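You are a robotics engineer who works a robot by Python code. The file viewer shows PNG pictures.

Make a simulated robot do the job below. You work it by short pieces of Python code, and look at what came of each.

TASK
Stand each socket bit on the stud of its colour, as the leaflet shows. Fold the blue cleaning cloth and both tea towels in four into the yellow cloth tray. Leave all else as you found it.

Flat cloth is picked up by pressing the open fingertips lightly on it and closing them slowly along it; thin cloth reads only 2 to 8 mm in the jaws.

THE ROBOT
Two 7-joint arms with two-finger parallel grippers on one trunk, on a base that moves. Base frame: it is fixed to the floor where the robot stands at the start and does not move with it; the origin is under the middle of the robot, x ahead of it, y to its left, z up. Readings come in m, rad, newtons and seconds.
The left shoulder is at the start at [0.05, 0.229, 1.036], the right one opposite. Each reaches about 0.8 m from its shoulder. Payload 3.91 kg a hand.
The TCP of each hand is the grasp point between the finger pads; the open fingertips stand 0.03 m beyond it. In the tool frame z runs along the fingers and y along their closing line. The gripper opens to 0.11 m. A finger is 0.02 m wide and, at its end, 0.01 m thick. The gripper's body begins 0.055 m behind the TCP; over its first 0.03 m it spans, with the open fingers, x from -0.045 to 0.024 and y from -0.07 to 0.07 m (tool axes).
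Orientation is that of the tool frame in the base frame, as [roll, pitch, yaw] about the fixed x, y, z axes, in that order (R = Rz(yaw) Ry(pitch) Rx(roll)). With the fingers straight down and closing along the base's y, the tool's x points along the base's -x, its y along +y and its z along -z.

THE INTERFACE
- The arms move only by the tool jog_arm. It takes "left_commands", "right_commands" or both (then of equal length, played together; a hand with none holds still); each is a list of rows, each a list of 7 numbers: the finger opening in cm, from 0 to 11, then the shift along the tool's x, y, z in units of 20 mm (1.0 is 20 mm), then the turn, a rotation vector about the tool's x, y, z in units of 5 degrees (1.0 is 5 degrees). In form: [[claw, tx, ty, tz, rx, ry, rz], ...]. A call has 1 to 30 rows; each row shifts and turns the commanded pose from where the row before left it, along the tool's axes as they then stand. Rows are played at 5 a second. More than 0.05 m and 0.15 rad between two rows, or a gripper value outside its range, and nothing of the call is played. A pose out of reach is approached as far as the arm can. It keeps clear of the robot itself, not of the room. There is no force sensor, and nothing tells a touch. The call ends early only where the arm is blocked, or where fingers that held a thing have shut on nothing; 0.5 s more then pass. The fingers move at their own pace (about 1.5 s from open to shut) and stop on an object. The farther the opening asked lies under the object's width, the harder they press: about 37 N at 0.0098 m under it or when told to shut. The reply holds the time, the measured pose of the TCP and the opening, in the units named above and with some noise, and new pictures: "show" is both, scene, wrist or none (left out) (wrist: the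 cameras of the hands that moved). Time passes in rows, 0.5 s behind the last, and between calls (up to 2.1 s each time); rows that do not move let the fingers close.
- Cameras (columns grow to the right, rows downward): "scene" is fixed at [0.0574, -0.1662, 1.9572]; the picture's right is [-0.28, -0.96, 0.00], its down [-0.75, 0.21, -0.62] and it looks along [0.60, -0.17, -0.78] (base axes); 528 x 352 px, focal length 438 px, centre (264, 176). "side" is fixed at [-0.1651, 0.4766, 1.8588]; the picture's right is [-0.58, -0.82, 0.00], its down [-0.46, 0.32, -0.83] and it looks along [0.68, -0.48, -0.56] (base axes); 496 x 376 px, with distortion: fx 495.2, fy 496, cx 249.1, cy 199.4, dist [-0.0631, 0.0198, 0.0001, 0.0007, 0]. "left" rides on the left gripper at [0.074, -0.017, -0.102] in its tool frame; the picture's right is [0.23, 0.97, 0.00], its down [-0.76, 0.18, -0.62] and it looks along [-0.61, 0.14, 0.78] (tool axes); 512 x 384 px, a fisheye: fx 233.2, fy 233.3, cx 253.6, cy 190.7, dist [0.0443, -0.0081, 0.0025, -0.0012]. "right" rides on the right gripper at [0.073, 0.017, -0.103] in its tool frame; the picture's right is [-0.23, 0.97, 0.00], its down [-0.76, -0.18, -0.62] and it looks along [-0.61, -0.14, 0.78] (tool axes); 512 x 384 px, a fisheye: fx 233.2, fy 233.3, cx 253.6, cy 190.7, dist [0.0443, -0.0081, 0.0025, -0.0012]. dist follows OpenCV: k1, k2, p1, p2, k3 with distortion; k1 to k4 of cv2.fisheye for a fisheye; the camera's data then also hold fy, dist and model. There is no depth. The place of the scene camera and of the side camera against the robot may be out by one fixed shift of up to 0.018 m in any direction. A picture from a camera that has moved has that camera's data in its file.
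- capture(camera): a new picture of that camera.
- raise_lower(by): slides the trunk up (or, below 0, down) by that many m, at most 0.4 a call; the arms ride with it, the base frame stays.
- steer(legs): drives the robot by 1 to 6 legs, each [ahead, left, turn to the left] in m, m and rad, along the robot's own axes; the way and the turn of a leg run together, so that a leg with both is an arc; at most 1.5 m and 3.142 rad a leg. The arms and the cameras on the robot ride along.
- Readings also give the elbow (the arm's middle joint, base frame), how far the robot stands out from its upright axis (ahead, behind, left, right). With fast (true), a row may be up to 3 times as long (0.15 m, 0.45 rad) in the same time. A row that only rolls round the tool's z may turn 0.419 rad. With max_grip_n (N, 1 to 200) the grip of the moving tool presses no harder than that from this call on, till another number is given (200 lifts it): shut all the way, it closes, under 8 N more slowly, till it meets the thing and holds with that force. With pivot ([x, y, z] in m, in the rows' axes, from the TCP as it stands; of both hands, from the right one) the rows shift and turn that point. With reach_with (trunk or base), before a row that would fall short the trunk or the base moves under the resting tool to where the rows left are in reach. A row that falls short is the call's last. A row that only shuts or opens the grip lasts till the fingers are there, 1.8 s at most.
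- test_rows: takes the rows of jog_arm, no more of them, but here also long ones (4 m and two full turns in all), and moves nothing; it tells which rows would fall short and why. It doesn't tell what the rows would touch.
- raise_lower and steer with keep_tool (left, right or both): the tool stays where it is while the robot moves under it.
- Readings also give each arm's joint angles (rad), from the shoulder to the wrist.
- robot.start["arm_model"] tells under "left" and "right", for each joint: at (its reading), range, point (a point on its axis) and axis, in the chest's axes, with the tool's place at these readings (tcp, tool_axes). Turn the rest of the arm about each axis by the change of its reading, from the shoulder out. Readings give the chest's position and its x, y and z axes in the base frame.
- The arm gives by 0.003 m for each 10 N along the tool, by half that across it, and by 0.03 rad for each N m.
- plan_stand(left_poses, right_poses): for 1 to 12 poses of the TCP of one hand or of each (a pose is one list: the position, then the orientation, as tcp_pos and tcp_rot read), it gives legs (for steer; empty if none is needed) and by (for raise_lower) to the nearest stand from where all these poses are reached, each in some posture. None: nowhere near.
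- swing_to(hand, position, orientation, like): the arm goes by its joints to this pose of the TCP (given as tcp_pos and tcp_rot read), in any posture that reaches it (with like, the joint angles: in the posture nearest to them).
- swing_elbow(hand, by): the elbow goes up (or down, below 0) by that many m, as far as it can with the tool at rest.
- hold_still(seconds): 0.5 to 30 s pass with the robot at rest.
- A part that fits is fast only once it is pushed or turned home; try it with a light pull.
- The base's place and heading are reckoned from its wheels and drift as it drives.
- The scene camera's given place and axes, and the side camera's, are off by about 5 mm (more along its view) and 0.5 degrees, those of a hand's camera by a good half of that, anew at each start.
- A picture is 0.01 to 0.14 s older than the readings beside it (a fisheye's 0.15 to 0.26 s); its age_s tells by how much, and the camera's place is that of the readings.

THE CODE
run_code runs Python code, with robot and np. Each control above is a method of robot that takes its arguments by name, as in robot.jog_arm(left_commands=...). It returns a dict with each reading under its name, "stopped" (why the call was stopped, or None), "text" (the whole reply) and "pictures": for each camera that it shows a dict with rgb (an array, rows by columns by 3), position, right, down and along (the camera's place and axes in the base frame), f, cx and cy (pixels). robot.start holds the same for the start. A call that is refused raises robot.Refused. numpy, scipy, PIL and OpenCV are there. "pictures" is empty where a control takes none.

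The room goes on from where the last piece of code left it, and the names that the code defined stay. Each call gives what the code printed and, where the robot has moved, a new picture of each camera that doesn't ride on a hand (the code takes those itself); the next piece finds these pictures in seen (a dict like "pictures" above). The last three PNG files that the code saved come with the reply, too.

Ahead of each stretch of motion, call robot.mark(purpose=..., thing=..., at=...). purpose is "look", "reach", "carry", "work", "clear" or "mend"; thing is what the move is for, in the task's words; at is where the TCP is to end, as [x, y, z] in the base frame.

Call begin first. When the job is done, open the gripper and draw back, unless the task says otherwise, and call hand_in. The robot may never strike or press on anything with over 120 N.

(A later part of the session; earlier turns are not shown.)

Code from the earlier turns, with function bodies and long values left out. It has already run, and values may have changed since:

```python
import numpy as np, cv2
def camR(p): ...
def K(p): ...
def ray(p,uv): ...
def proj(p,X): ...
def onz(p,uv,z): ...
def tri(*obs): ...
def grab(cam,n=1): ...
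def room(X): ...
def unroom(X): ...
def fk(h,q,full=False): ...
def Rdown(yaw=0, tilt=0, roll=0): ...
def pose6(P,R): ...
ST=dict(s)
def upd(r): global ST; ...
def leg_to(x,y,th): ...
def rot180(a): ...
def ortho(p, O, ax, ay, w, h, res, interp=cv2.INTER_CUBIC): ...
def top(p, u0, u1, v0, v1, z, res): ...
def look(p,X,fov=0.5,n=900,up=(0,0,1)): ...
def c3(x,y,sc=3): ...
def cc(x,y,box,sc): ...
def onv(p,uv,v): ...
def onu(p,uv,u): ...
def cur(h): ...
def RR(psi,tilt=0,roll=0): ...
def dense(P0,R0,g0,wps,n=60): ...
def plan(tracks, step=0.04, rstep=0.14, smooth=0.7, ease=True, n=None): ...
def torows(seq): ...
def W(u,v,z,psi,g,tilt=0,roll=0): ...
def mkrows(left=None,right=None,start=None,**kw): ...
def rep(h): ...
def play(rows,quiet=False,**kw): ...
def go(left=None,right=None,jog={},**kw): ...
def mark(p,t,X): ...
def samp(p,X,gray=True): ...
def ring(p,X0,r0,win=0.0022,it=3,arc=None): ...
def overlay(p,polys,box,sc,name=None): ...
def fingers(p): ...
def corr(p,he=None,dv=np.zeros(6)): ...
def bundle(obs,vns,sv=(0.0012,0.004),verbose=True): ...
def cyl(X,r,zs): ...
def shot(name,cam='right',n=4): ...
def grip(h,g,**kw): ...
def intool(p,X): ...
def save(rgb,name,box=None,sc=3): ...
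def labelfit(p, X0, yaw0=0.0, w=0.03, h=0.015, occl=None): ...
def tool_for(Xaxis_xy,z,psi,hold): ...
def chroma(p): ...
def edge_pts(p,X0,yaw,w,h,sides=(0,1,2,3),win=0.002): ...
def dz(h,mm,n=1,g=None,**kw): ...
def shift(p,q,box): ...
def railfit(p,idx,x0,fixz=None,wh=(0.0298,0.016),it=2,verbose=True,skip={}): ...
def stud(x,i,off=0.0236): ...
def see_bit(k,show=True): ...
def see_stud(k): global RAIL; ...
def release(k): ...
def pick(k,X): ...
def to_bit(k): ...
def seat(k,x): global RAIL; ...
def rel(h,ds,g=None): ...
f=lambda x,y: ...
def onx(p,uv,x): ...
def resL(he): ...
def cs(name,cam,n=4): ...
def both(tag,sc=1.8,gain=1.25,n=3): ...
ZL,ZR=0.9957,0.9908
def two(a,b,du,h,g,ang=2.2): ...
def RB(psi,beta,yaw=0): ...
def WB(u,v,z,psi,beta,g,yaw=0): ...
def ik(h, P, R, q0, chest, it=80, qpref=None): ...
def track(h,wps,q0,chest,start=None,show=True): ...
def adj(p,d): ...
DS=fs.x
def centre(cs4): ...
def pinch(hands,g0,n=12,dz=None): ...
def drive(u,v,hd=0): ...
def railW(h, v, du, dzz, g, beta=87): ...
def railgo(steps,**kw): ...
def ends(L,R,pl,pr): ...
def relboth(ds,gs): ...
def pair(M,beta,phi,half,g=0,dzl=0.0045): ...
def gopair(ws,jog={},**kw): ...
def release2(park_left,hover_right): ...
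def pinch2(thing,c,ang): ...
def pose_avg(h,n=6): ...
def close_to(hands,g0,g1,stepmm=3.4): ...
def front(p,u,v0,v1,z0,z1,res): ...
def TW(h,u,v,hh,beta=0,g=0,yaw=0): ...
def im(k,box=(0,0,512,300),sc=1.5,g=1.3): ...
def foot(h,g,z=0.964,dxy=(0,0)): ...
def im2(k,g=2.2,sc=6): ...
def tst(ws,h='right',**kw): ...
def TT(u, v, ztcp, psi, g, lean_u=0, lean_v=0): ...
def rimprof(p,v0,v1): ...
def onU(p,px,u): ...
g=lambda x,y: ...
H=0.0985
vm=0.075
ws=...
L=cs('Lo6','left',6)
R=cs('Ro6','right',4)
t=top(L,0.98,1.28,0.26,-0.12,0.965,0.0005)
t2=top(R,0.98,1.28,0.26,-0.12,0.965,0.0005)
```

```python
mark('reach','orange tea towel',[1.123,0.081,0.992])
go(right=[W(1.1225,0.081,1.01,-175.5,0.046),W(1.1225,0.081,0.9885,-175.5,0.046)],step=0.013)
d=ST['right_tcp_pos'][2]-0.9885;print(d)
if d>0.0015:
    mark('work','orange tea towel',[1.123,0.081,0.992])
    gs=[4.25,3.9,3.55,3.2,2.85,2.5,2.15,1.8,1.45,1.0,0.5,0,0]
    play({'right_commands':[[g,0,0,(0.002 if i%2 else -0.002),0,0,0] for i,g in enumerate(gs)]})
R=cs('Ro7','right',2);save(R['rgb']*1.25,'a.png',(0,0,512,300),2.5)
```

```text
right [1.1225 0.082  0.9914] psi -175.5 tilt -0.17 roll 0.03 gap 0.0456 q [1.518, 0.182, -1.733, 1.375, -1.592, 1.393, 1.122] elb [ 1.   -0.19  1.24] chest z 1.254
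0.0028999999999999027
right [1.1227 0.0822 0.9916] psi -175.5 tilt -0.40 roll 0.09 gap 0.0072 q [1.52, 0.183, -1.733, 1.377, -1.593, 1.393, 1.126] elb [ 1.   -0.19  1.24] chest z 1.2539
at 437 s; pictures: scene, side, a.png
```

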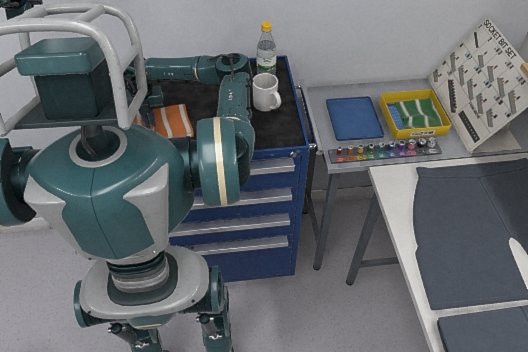

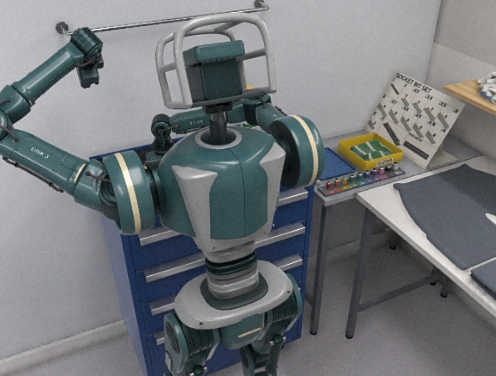

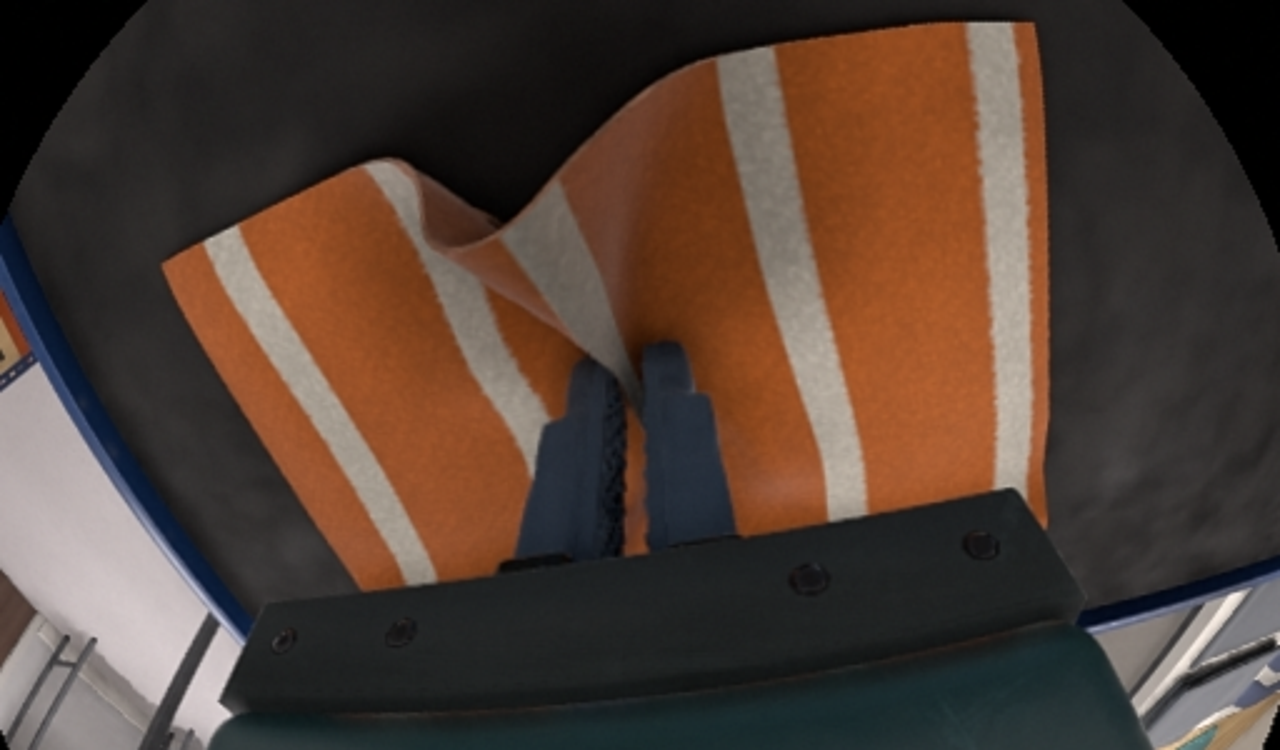

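```python
mark('work','orange tea towel',[1.122,0.081,1.26])
r=play(rel('right',[(0,0,4),(0,0,1)],0),max_grip_n=200)
r=play(rel('right',[(0,0,4),(0,0,7),(0,0,7),(0,0,4)],0))
L=cs('Lo8','left',3);R=cs('Ro8','right',2);save(R['rgb']*1.25,'a.png',(0,0,512,300),2.5)
t=top(L,0.98,1.28,0.26,-0.12,0.965,0.0005);t2=top(R,0.98,1.28,0.26,-0.12,0.965,0.0005);save(np.hstack([t,t2])*1.25,'c.png',None,1)
```

```text
right [1.1221 0.0817 0.9929] psi -175.5 tilt -0.29 roll 0.21 gap 0.0026 q [1.522, 0.183, -1.731, 1.381, -1.592, 1.396, 1.127] elb [ 1.   -0.19  1.24] chest z 1.2536
right [1.1223 0.0817 1.0156] psi -175.5 tilt -0.29 roll 0.15 gap 0.0026 q [1.559, 0.192, -1.707, 1.398, -1.566, 1.431, 1.131] elb [ 1.   -0.19  1.25] chest z 1.2537
at 439 s; pictures: scene, side, a.png, c.png
```

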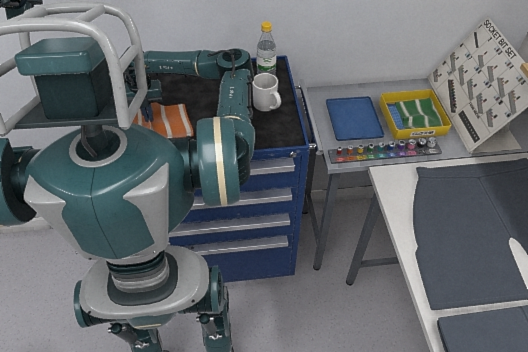

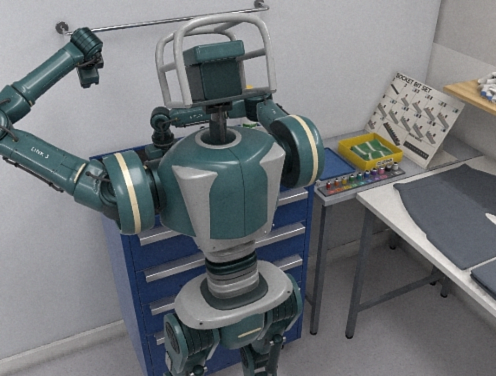

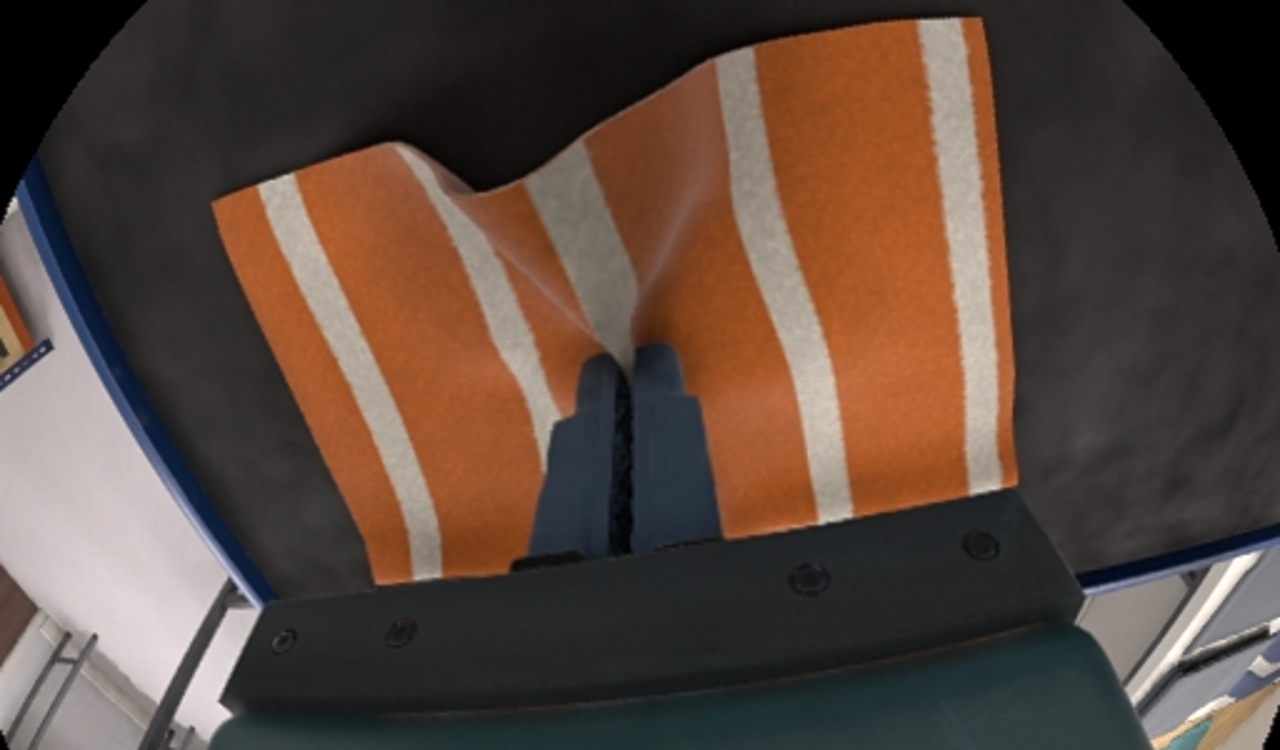

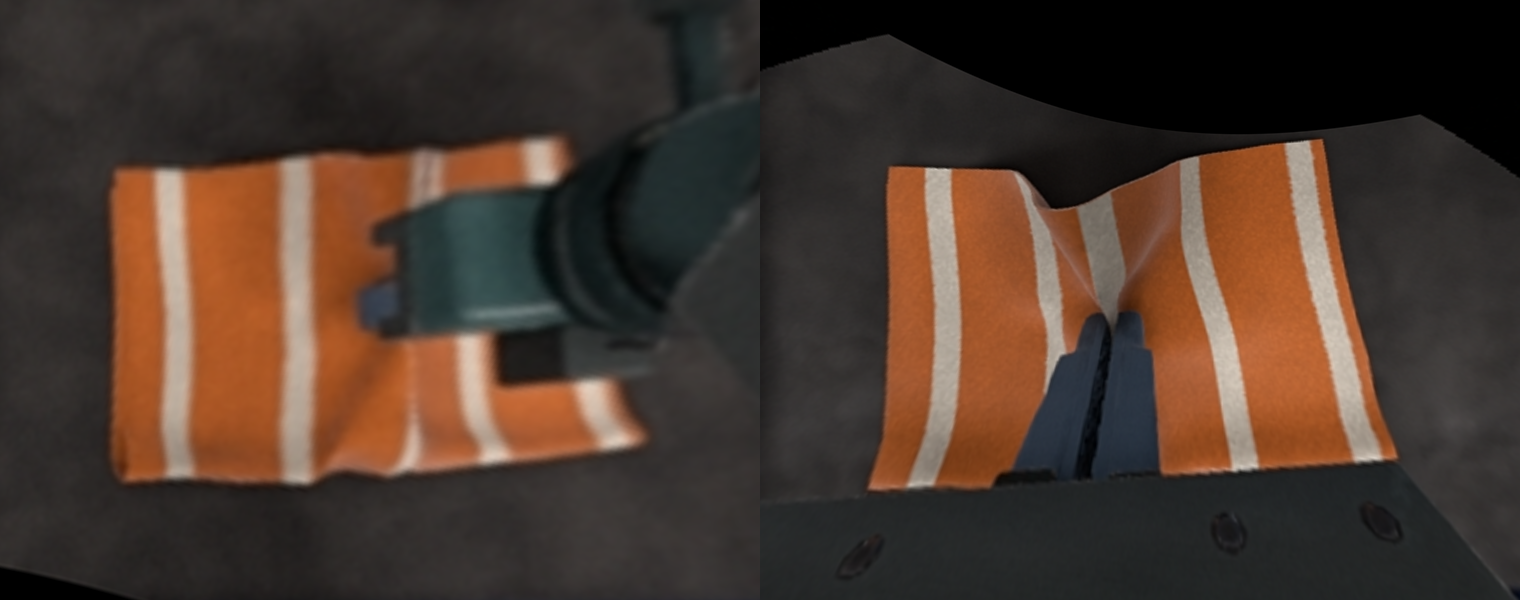

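```python
r=play(rel('right',[(0,0,6),(0,0,11),(0,0,11),(0,0,11),(0,0,6)],0))
L=cs('Lo9','left',3);R=cs('Ro9','right',2);save(R['rgb']*1.25,'a.png',(0,0,512,300),2.5)
t=top(L,0.98,1.28,0.26,-0.12,0.965,0.0005);t2=top(R,0.98,1.28,0.26,-0.12,0.965,0.0005);save(np.hstack([t,t2])*1.25,'c.png',None,1)
```

```text
right [1.1223 0.0817 1.0606] psi -175.6 tilt -0.29 roll 0.15 gap 0.0026 q [1.627, 0.199, -1.66, 1.41, -1.51, 1.503, 1.131] elb [ 1.   -0.19  1.27] chest z 1.2537
at 440 s; pictures: scene, side, a.png, c.png
```

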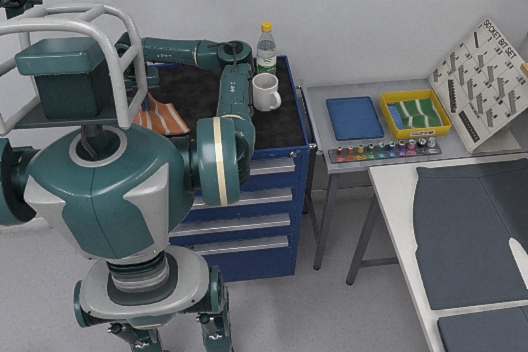

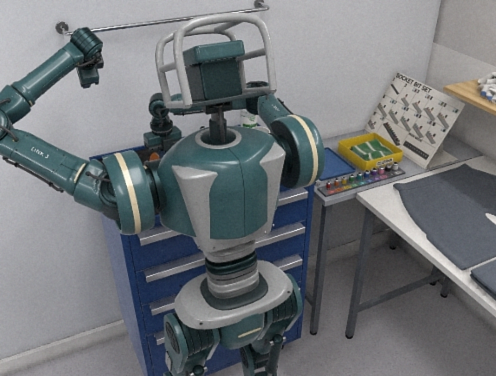

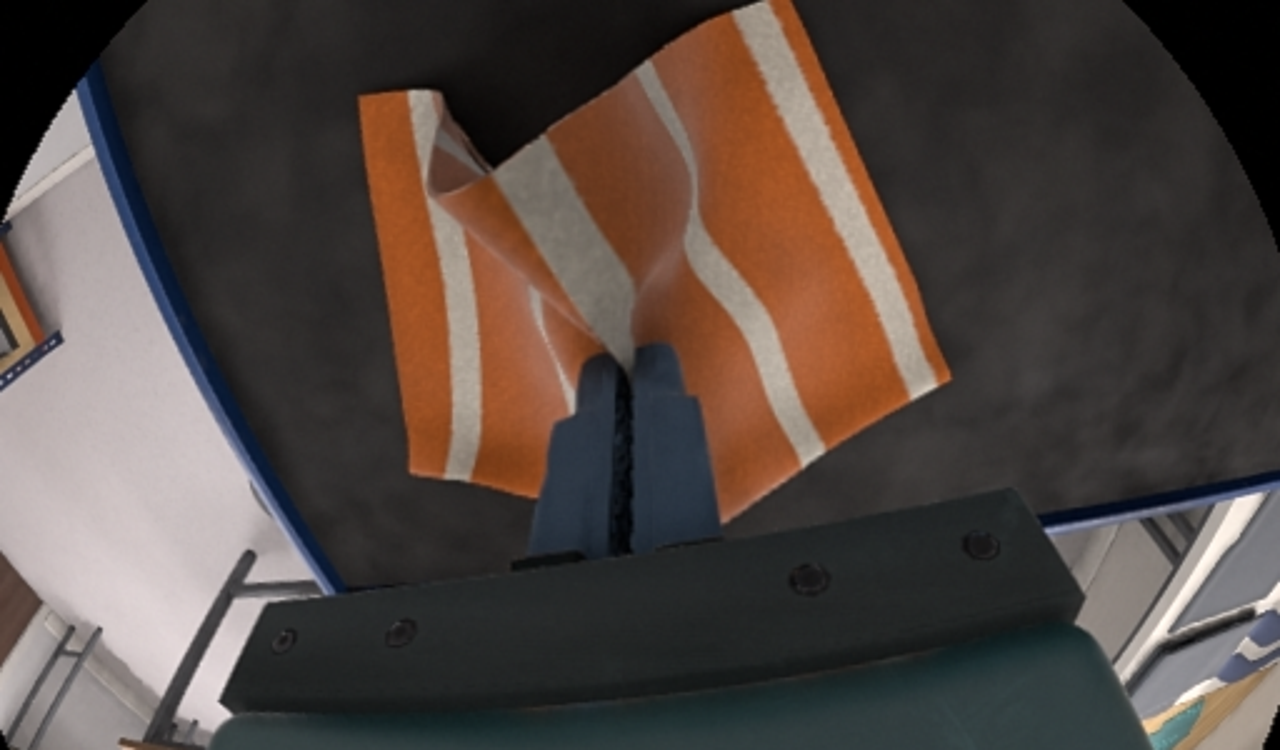

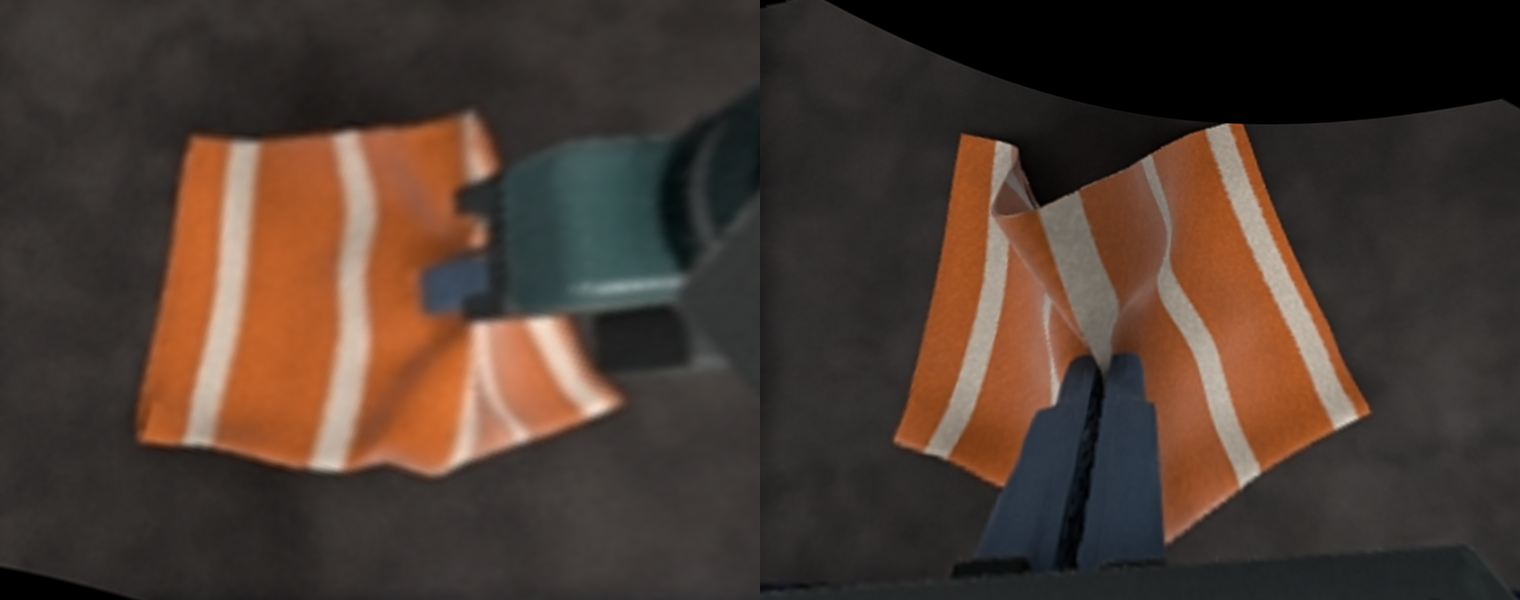

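```python
ws=[TT(1.117,0.081,1.082,-175.5,0,-9),TT(1.115,0.081,1.102,-175.5,0,-14)]
print(tst(ws,step=0.011));go(right=ws,step=0.011)
L=cs('Lo10','left',3);R=cs('Ro10','right',2);save(R['rgb']*1.25,'a.png',(0,0,512,300),2.5)
save(look(L,unroom([1.12,0.08,1.02]),0.7,800,up=unroom([1,0,0]))*1.25,'c.png',None,1)
```

```text
(5, 5, 'every row is in reach')
right [1.1222 0.0824 1.1016] psi -175.1 tilt 14.21 roll -1.18 gap 0.0026 q [1.644, 0.117, -1.581, 1.147, -1.288, 1.724, 0.97] elb [ 1.   -0.17  1.28] chest z 1.2537
at 442 s; pictures: scene, side, a.png, c.png
```

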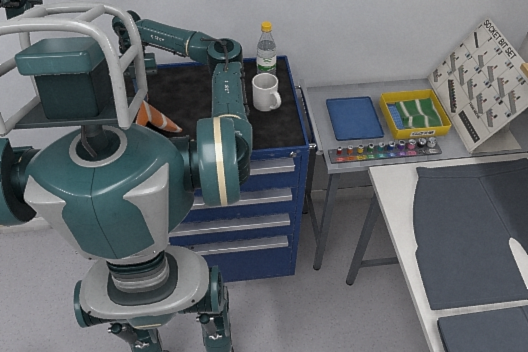

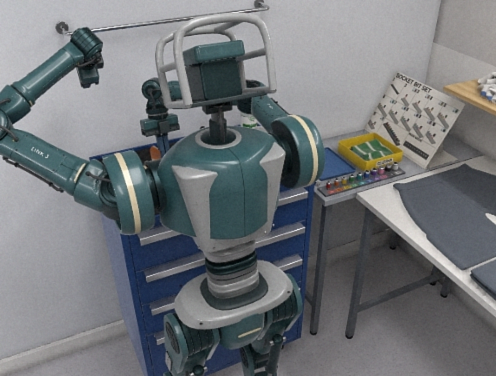

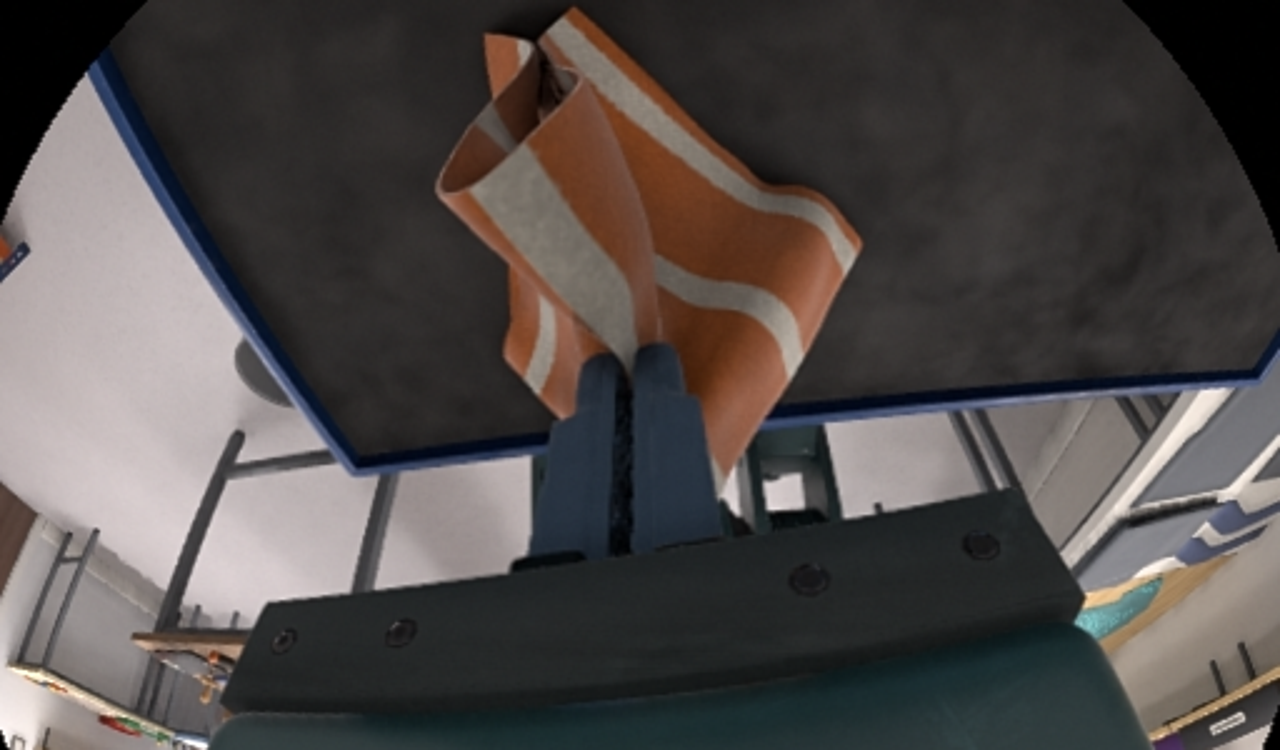

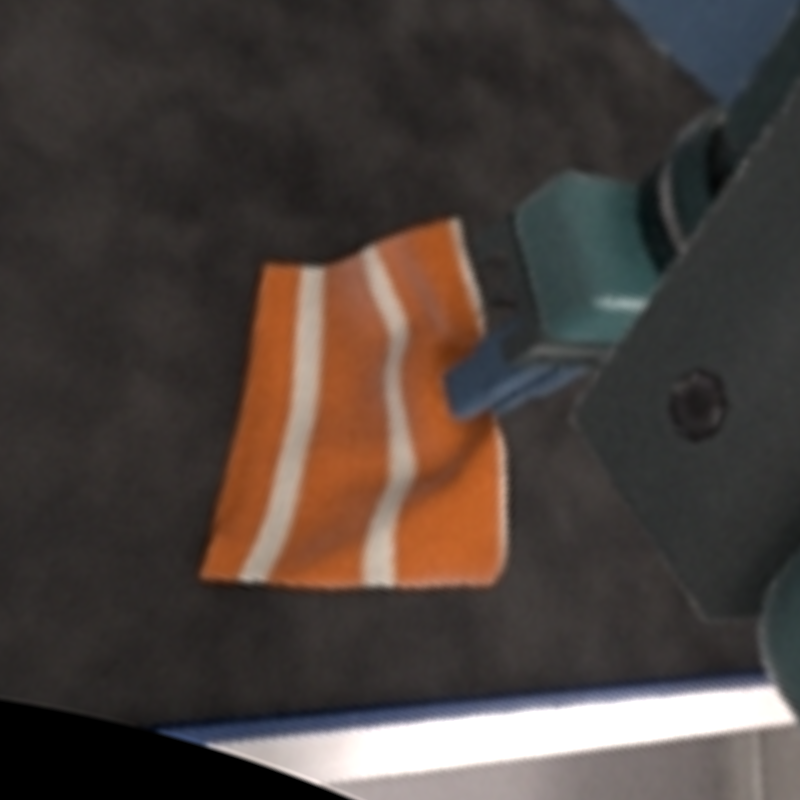

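```python
mark('carry','orange tea towel',[1.07,0.0,1.26])
ws=[TT(1.113,0.081,1.15,-175.5,0,-12),TT(1.10,0.06,1.21,-177,0,-8),TT(1.068,0.0,1.26,-180,0,-4)]
print(tst(ws,step=0.018));go(right=ws,step=0.018)
```

```text
(13, 13, 'every row is in reach')
right [1.0695 0.0001 1.2595] psi 179.8 tilt 3.90 roll -0.02 gap 0.0026 q [2.046, 0.431, -1.588, 1.548, -1.077, 1.784, 1.171] elb [ 0.95 -0.26  1.39] chest z 1.2531
at 445 s; pictures: scene, side
```

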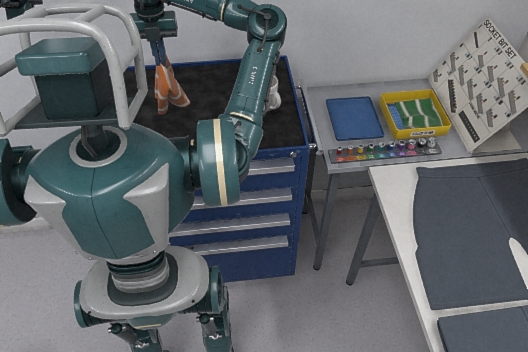

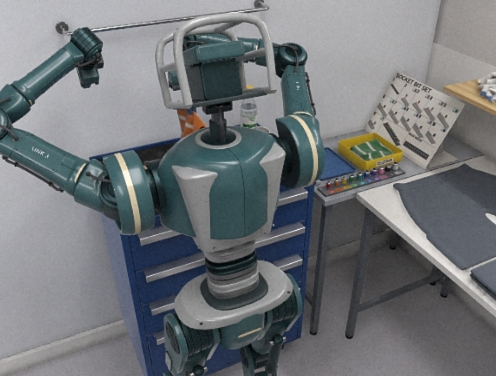

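```python
R=cs('Ro11','right',3);save(R['rgb']*1.25,'a.png',(0,0,512,300),2.5)
S=grab('scene',6);D=grab('side',6)
a=look(S,unroom([1.07,0.0,1.17]),0.3,700);b=look(D,unroom([1.07,0.0,1.17]),0.3,700)
save(np.hstack([a,b])*1.2,'c.png',None,1)
```

```text
at 446 s; pictures: a.png, c.png
```

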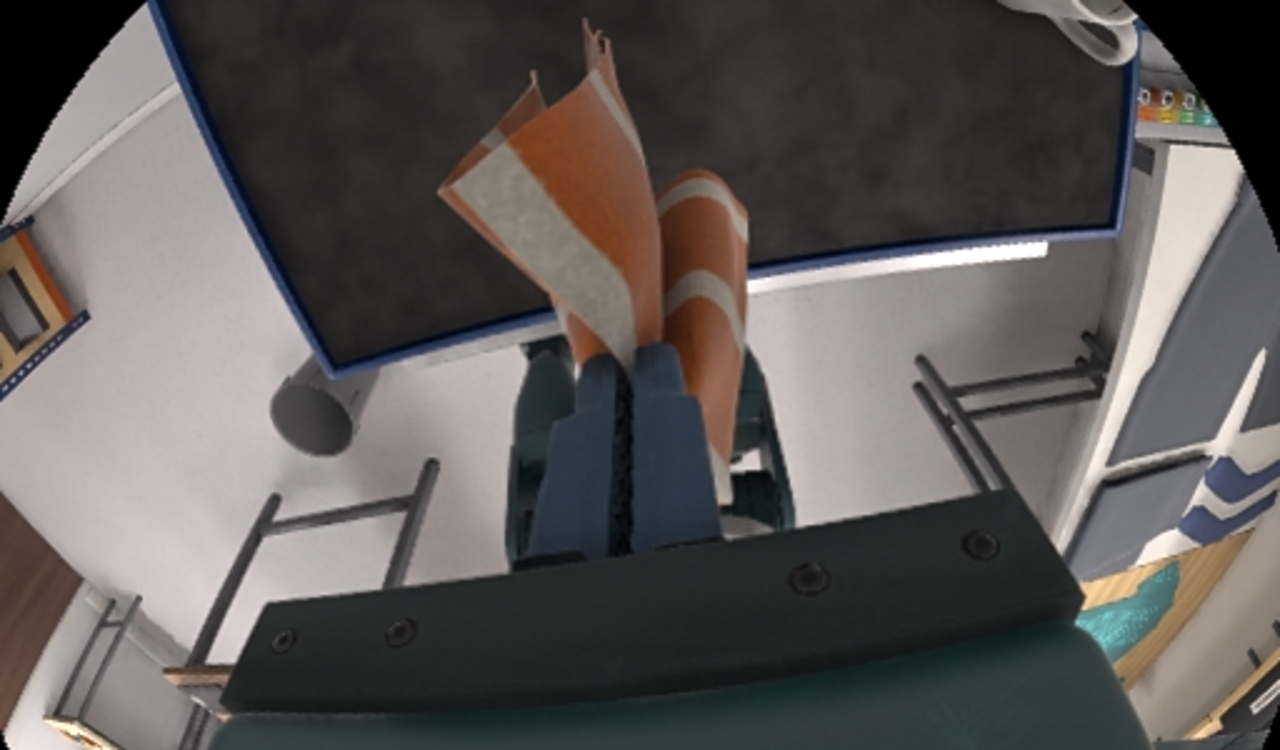

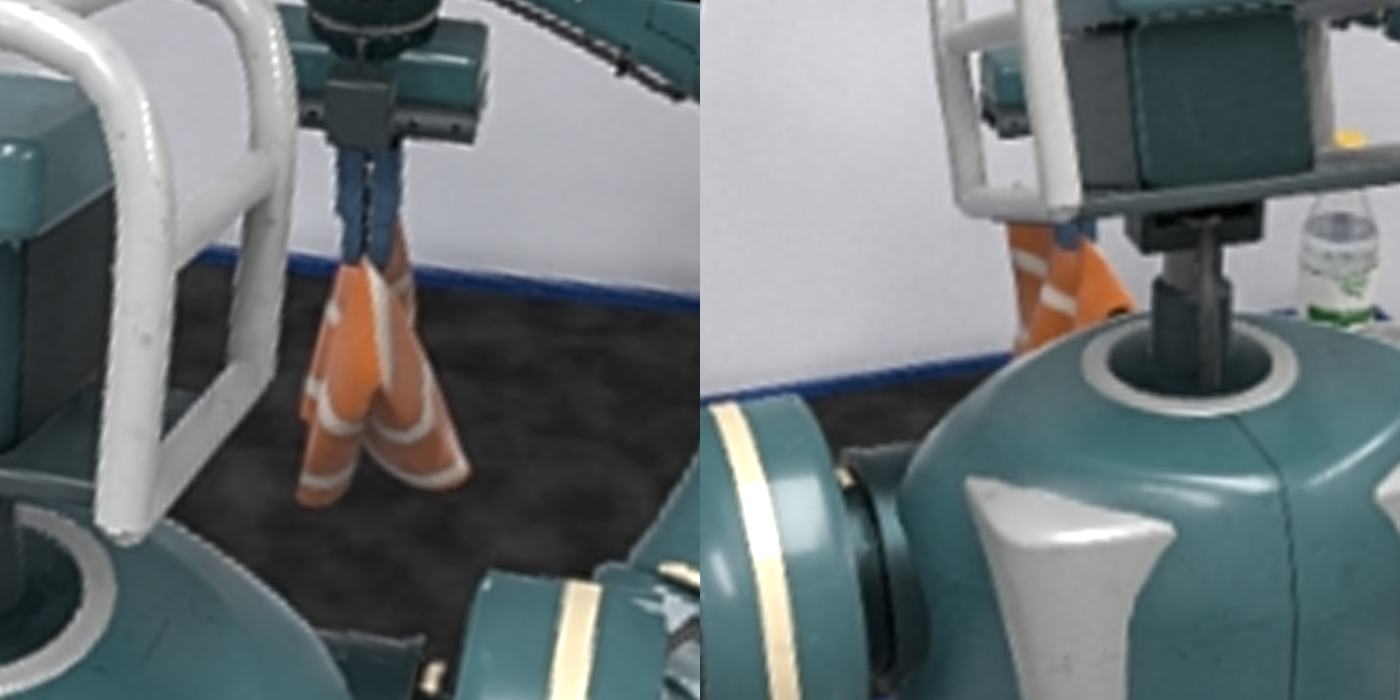

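```python
S=grab('scene',16);R=cs('Ro11','right',8)
save(look(S,unroom([1.07,-0.005,1.17]),0.17,1000)*1.35,'c.png',None,1)
save(R['rgb']*1.35,'a.png',(150,0,330,230),5)
L=cs('Lo11','left',3);save(L['rgb']*1.25,'b.png',None,2)
```

```text
at 446 s; pictures: c.png, a.png, b.png
```

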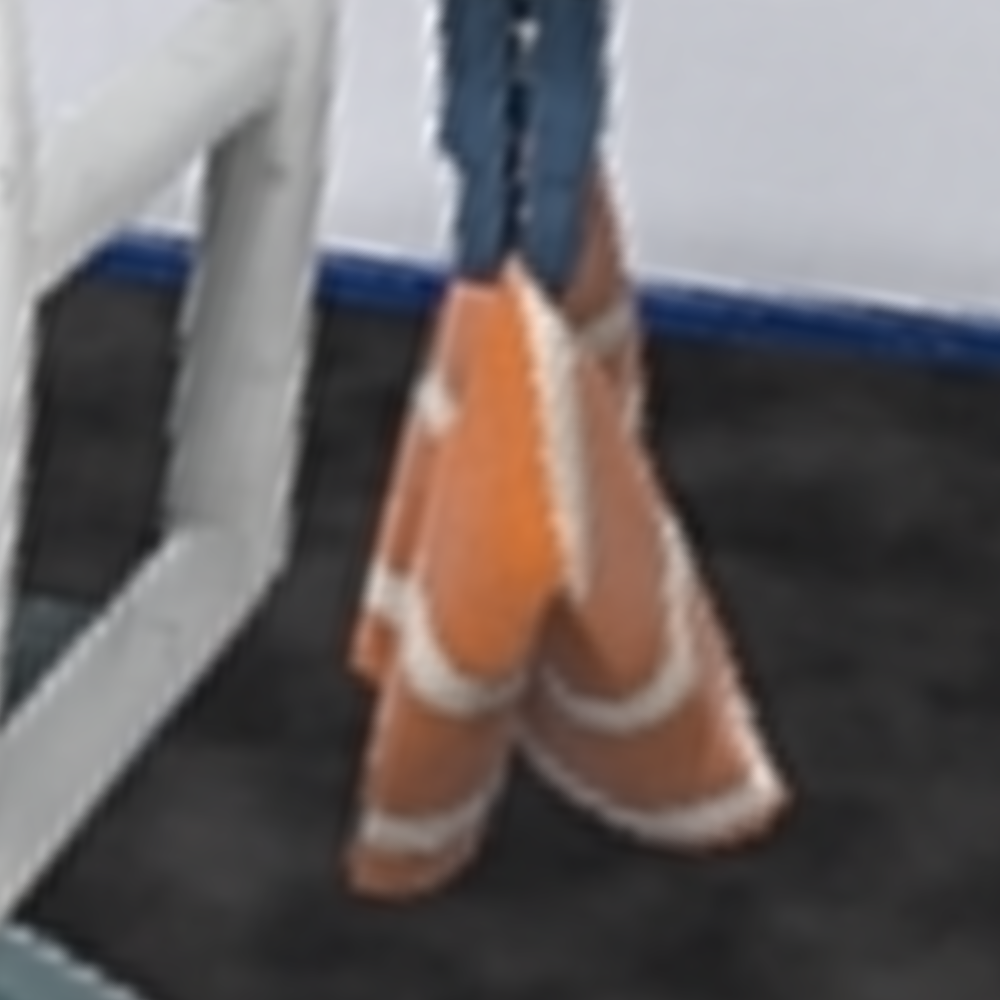

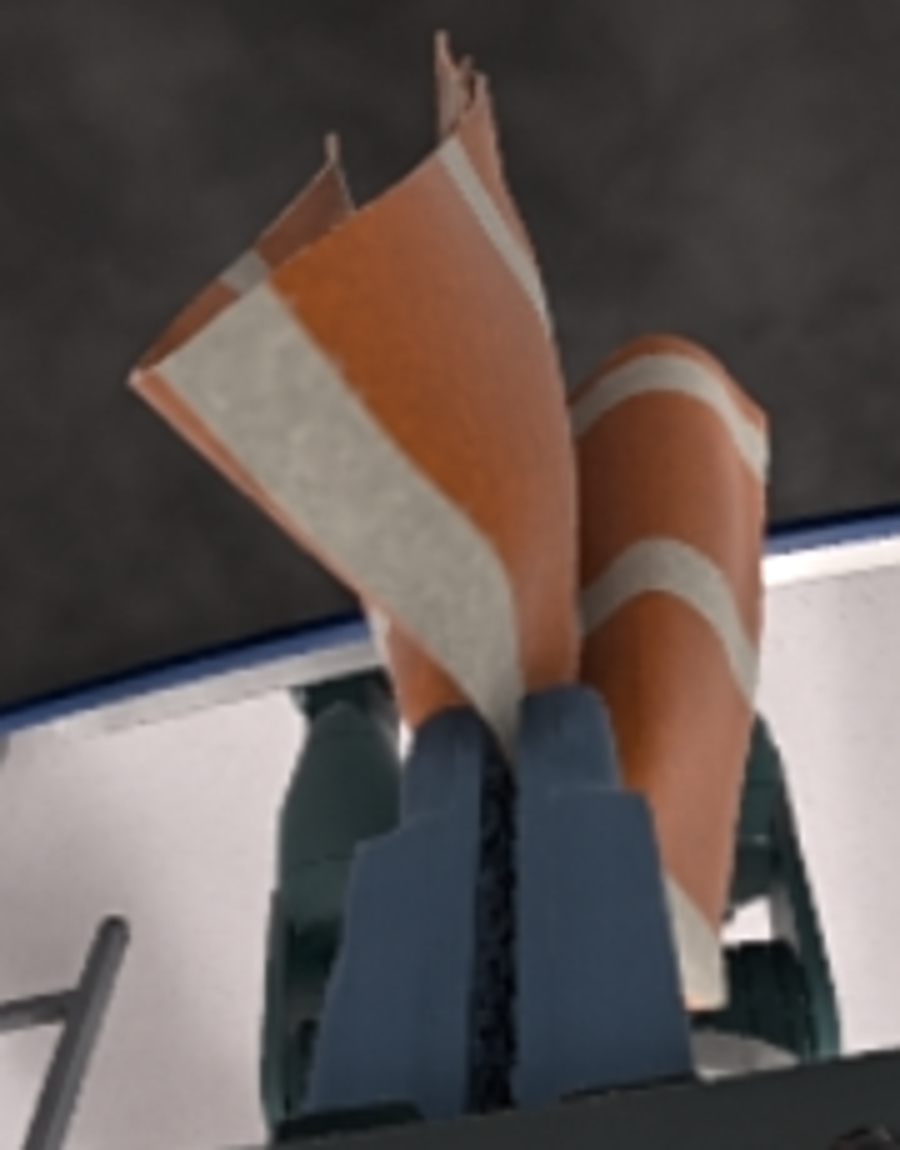

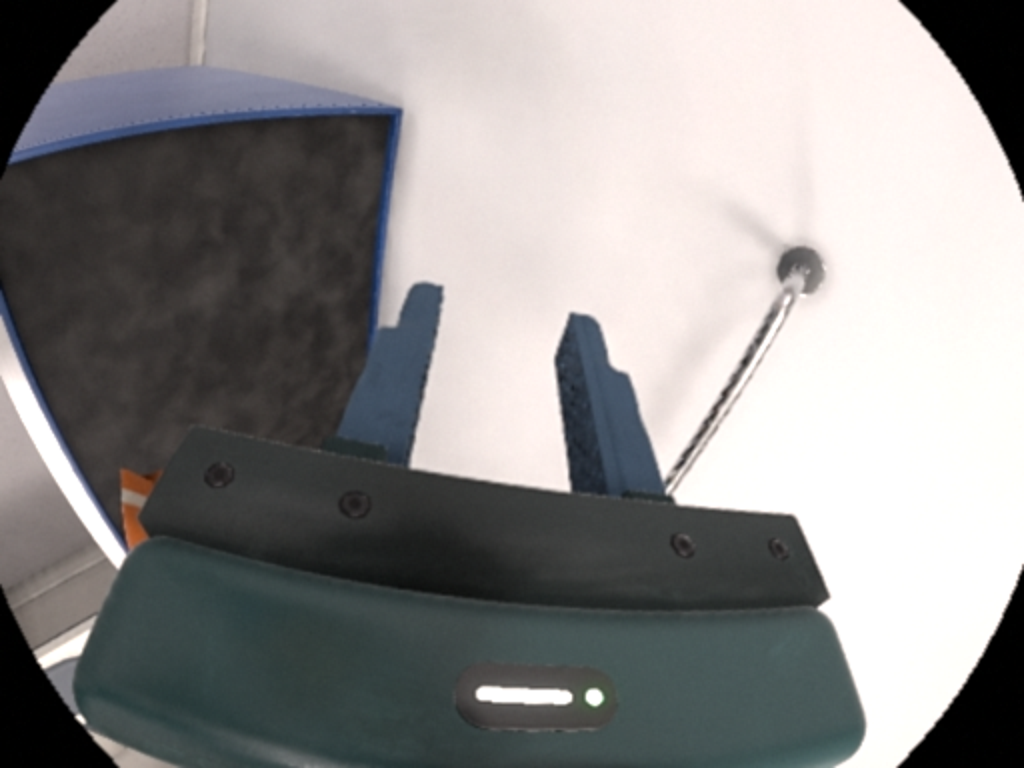

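```python
def lookray(p,X,fov,n,px,up=(0,0,1)):
    a=np.array(X,float)-p['position'];a/=np.linalg.norm(a);rt=np.cross(a,up);rt/=np.linalg.norm(rt);dn=np.cross(a,rt);w=2*np.tan(fov/2)
    d=a+rt*w*((px[0]+.5)/n-.5)+dn*w*((px[1]+.5)/n-.5);return np.array(p['position']),d/np.linalg.norm(d)
def meet(r1,r2):
    A=np.zeros((3,3));b=np.zeros(3)
    for o,d in(r1,r2):
        d=d/np.linalg.norm(d);Mx=np.eye(3)-np.outer(d,d);A+=Mx;b+=Mx@o
    X=np.linalg.solve(A,b);o,d=r1;return X,np.linalg.norm(np.cross(X-o,d))*2
X0=unroom([1.07,-0.005,1.17]);P,Rm=R['tcp'];T=P+0.031*Rm[:,2]
o,d=lookray(S,X0,0.17,1000,(515,283));off=T-(o+d*((T-o)@d));print('scene offset',room(off).round(4))
def sray(px): o,d=lookray(S,X0,0.17,1000,px);return o+off,d
def rray(px): return np.array(R['position']),ray(R,cc(*px,(150,0),5))
for nm,a,b in(('ridge near',(578,600),(720,1005)),('R near corner',(790,795),(765,420)),('R 4th stripe edge',(690,660),(752,700))):
    X,e=meet(sray(a),rray(b));print(nm,room(X-T).round(3),round(e,4),np.linalg.norm(X-T).round(3))
def onsph(r,c,rad):
    o,d=r;d=d/np.linalg.norm(d);b=(c-o)@d;q=b*b-((c-o)@(c-o)-rad*rad)
    return [room(o+d*(b+s*np.sqrt(max(q,0)))-T).round(3) for s in(-1,1)]
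C=T+np.array([0,0,0.012])
print('L near corner',onsph(sray((350,880)),C,0.15))
print('ridge far',onsph(rray((130,378)),C,0.078))
print('R far corner',onsph(rray((440,35)),C,0.153));print('L far corner',onsph(rray((333,135)),C,0.153))
```

```text
scene offset [-0.0014  0.0081 -0.0003]
ridge near [-0.074 -0.023 -0.023] 0.0032 0.081
R near corner [-0.004 -0.06  -0.132] 0.0051 0.145
R 4th stripe edge [-0.038 -0.041 -0.067] 0.005 0.087
L near corner [array([-0.136,  0.012, -0.049]), array([-0.053,  0.028, -0.126])]
ridge far [array([0.069, 0.013, 0.046]), array([ 0.058,  0.038, -0.023])]
R far corner [array([ 0.082, -0.018,  0.14 ]), array([ 0.092, -0.008, -0.11 ])]
L far corner [array([ 0.082, -0.019,  0.14 ]), array([ 0.078,  0.017, -0.118])]
at 446 s; pictures: none, as the robot has not moved
```

```python
mark('carry','orange tea towel',[1.205,-0.91,1.03])
drive(0.638,-0.345,np.radians(17))
```

```text
base [ 0.6422 -0.3404] 16.501184499767707 chest [ 0.6425 -0.3382  1.2531]
left [ 1.0589 -0.0046  1.3805] psi -73.5 tilt -0.11 roll 50.11 gap 0.0398 q [2.201, 0.85, -1.491, 1.89, -1.756, 1.522, 2.604] elb [0.73 0.16 1.38] chest z 1.2531
right [ 1.0776 -0.2913  1.2596] psi -163.8 tilt 3.90 roll 0.09 gap 0.0026 q [2.046, 0.431, -1.588, 1.548, -1.075, 1.785, 1.175] elb [ 1.03 -0.58  1.38] chest z 1.2531
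at 451 s; pictures: scene, side
```

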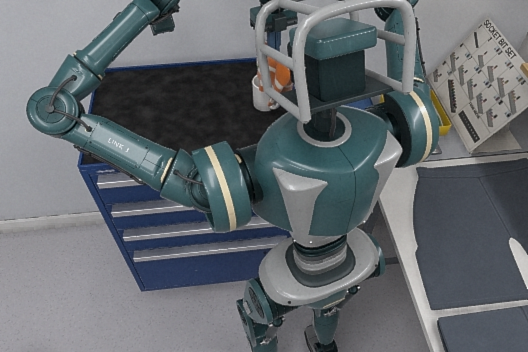

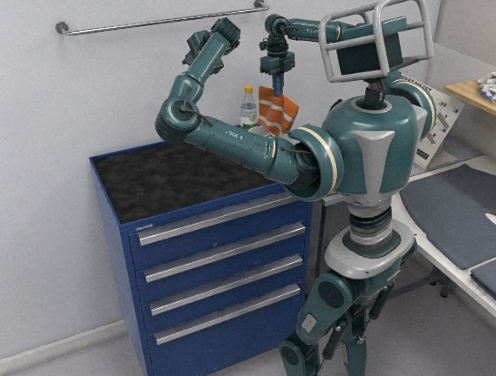

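```python
S=grab('scene',6);D=grab('side',10);Da=adj(D,DS);P=room(cur('right')[0])
a=look(S,unroom(P-[0,0,0.09]),0.22,700);b=look(Da,unroom(P-[0,0,0.09]),0.22,700)
save(np.hstack([a,b])*1.3,'c.png',None,1)
R=cs('Ro12','right',3);save(R['rgb']*1.25,'a.png',(0,0,512,300),2.5)
print(tst([W(1.10,-0.48,1.24,-170,0),W(1.17,-0.74,1.15,-180,0),W(1.205,-0.908,1.035,-182,0),W(1.206,-0.912,0.968,-182,0)],step=0.032))
```

```text
(25, 25, 'every row is in reach')
at 451 s; pictures: scene, side, c.png, a.png
```

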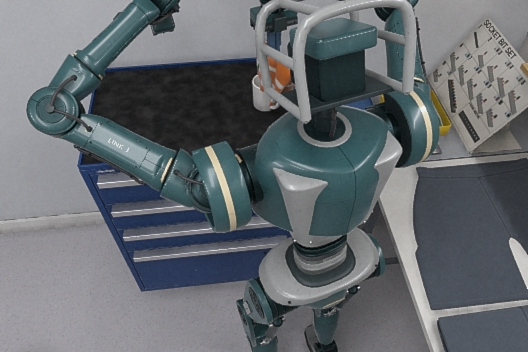

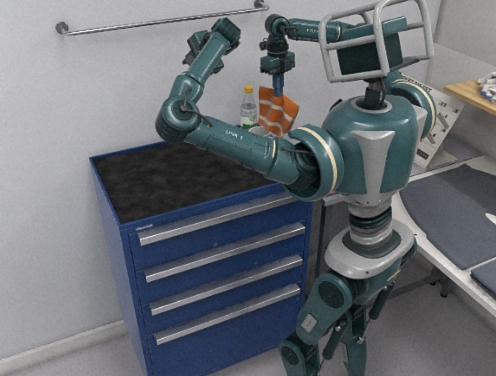

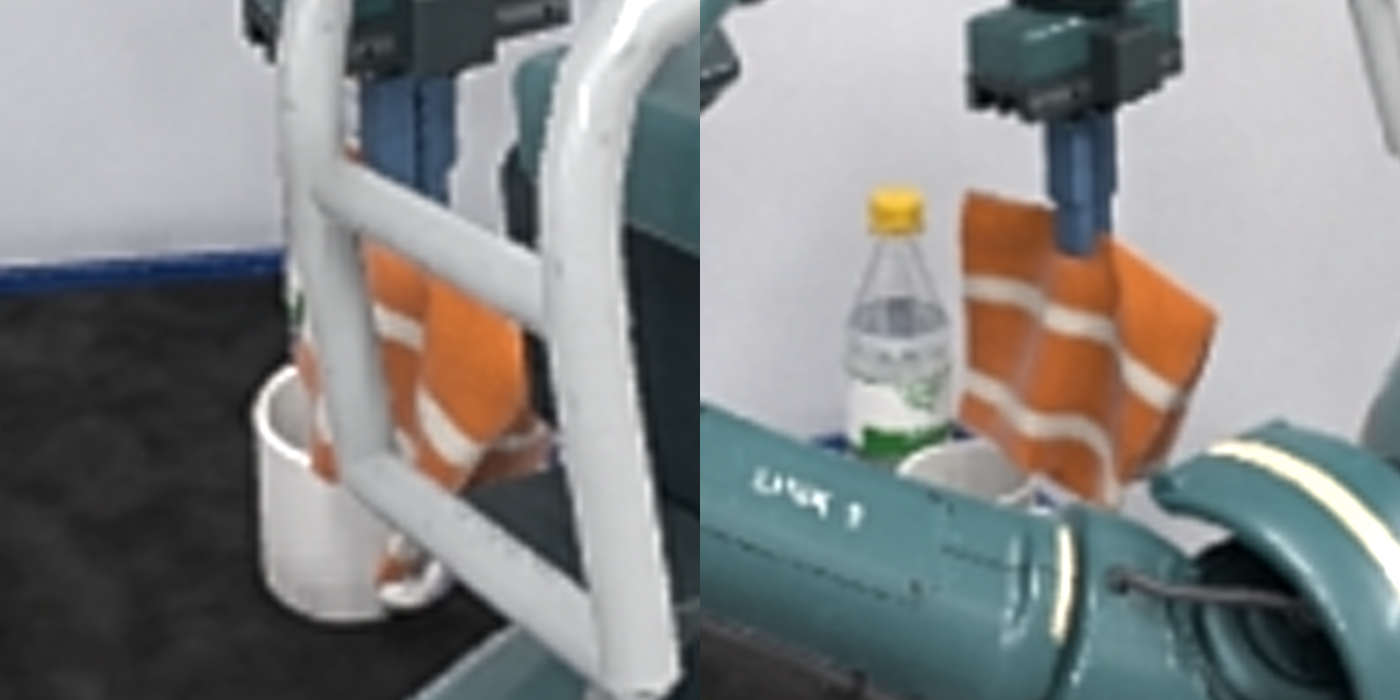

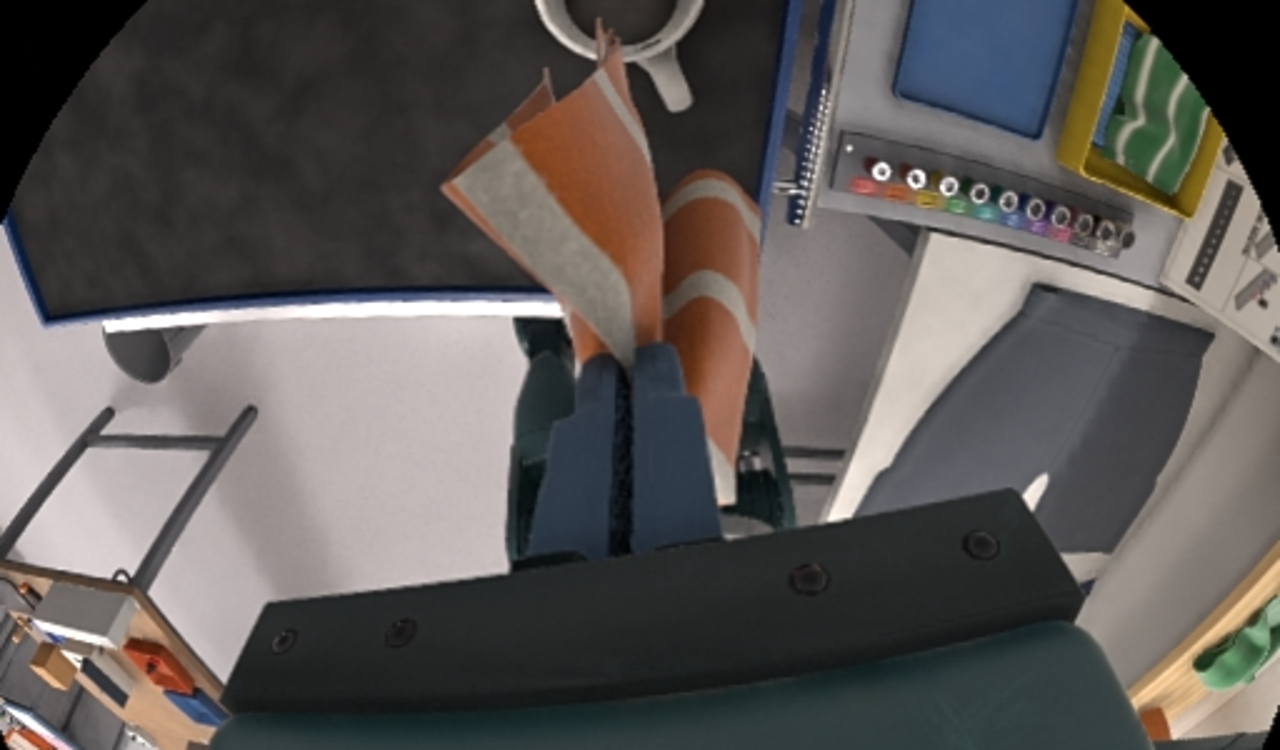

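```python
ws=[TT(1.10,-0.48,1.24,-170,0,-6),TT(1.17,-0.74,1.15,-180,0,-10),TT(1.203,-0.905,1.03,-184,0,-13)]
print(tst(ws+[TT(1.205,-0.91,0.968,-184,0,-12),TT(1.207,-0.85,0.935,-184,0,-10),TT(1.208,-0.777,0.86,-184,0,-4)],step=0.045))
```

```text
(22, 22, 'right hand would fall short: row 17 (row 17: the arm is stretched; short by 0.013 m and 0.0 rad; another posture of the arm reaches the last pose; with reach_with the robot looks for a place from which the rows are in reach)')
at 451 s; pictures: scene, side
```

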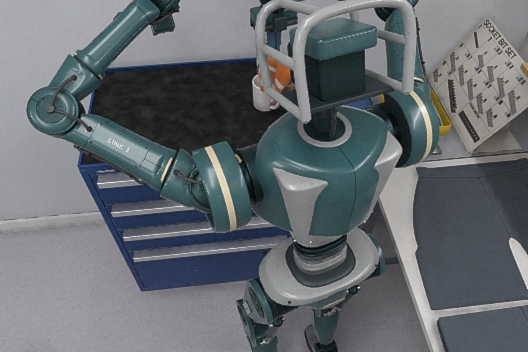

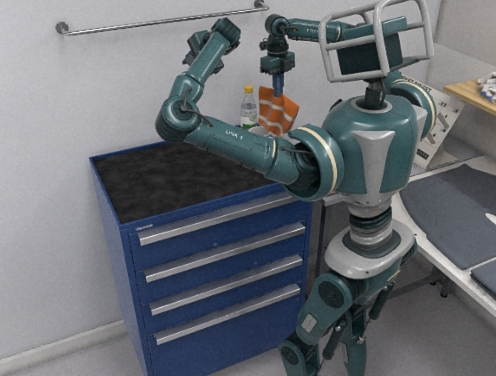

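```python
ws=[TT(1.10,-0.48,1.24,-170,0,-6,-2),TT(1.17,-0.74,1.15,-180,0,-9,-8),TT(1.203,-0.903,1.03,-184,0,-12,-14)]
r_=tst(ws+[TT(1.205,-0.908,0.968,-184,0,-11,-15),TT(1.207,-0.85,0.935,-184,0,-10,-15),TT(1.208,-0.779,0.86,-184,0,-4,-15)],step=0.045);print(r_)
if r_[2].startswith('every'):
    mark('carry','orange tea towel',[1.208,-0.779,0.86]);go(right=ws,step=0.03)
```

```text
(22, 22, 'every row is in reach')
right [ 1.2087 -0.8953  1.0287] psi 174.7 tilt 11.06 roll 14.99 gap 0.0026 q [1.639, 1.201, -1.916, 0.756, -1.625, 1.567, -0.089] elb [ 0.96 -0.78  1.26] chest z 1.2542
at 456 s; pictures: scene, side
```

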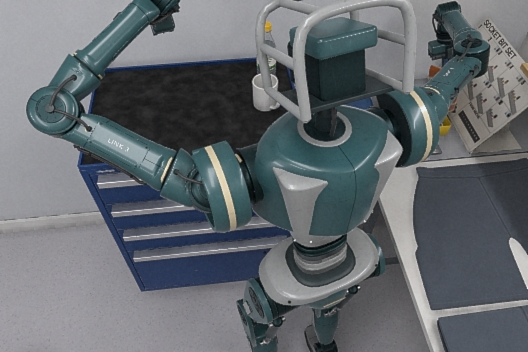

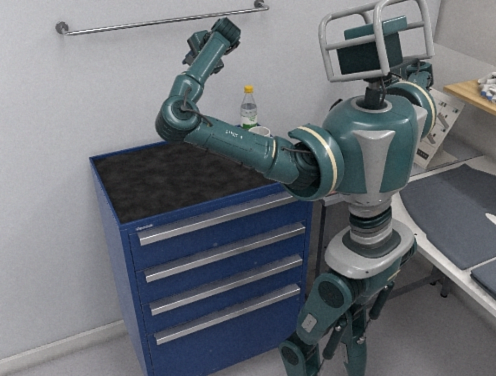

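```python
R=cs('Ro13','right',4);save(R['rgb']*1.2,'a.png',(0,0,512,300),2.5)
save(top(R,1.05,1.35,-0.68,-1.0,0.82,0.0004)*1.2,'b.png',None,1)
```

```text
at 458 s; pictures: a.png, b.png
```

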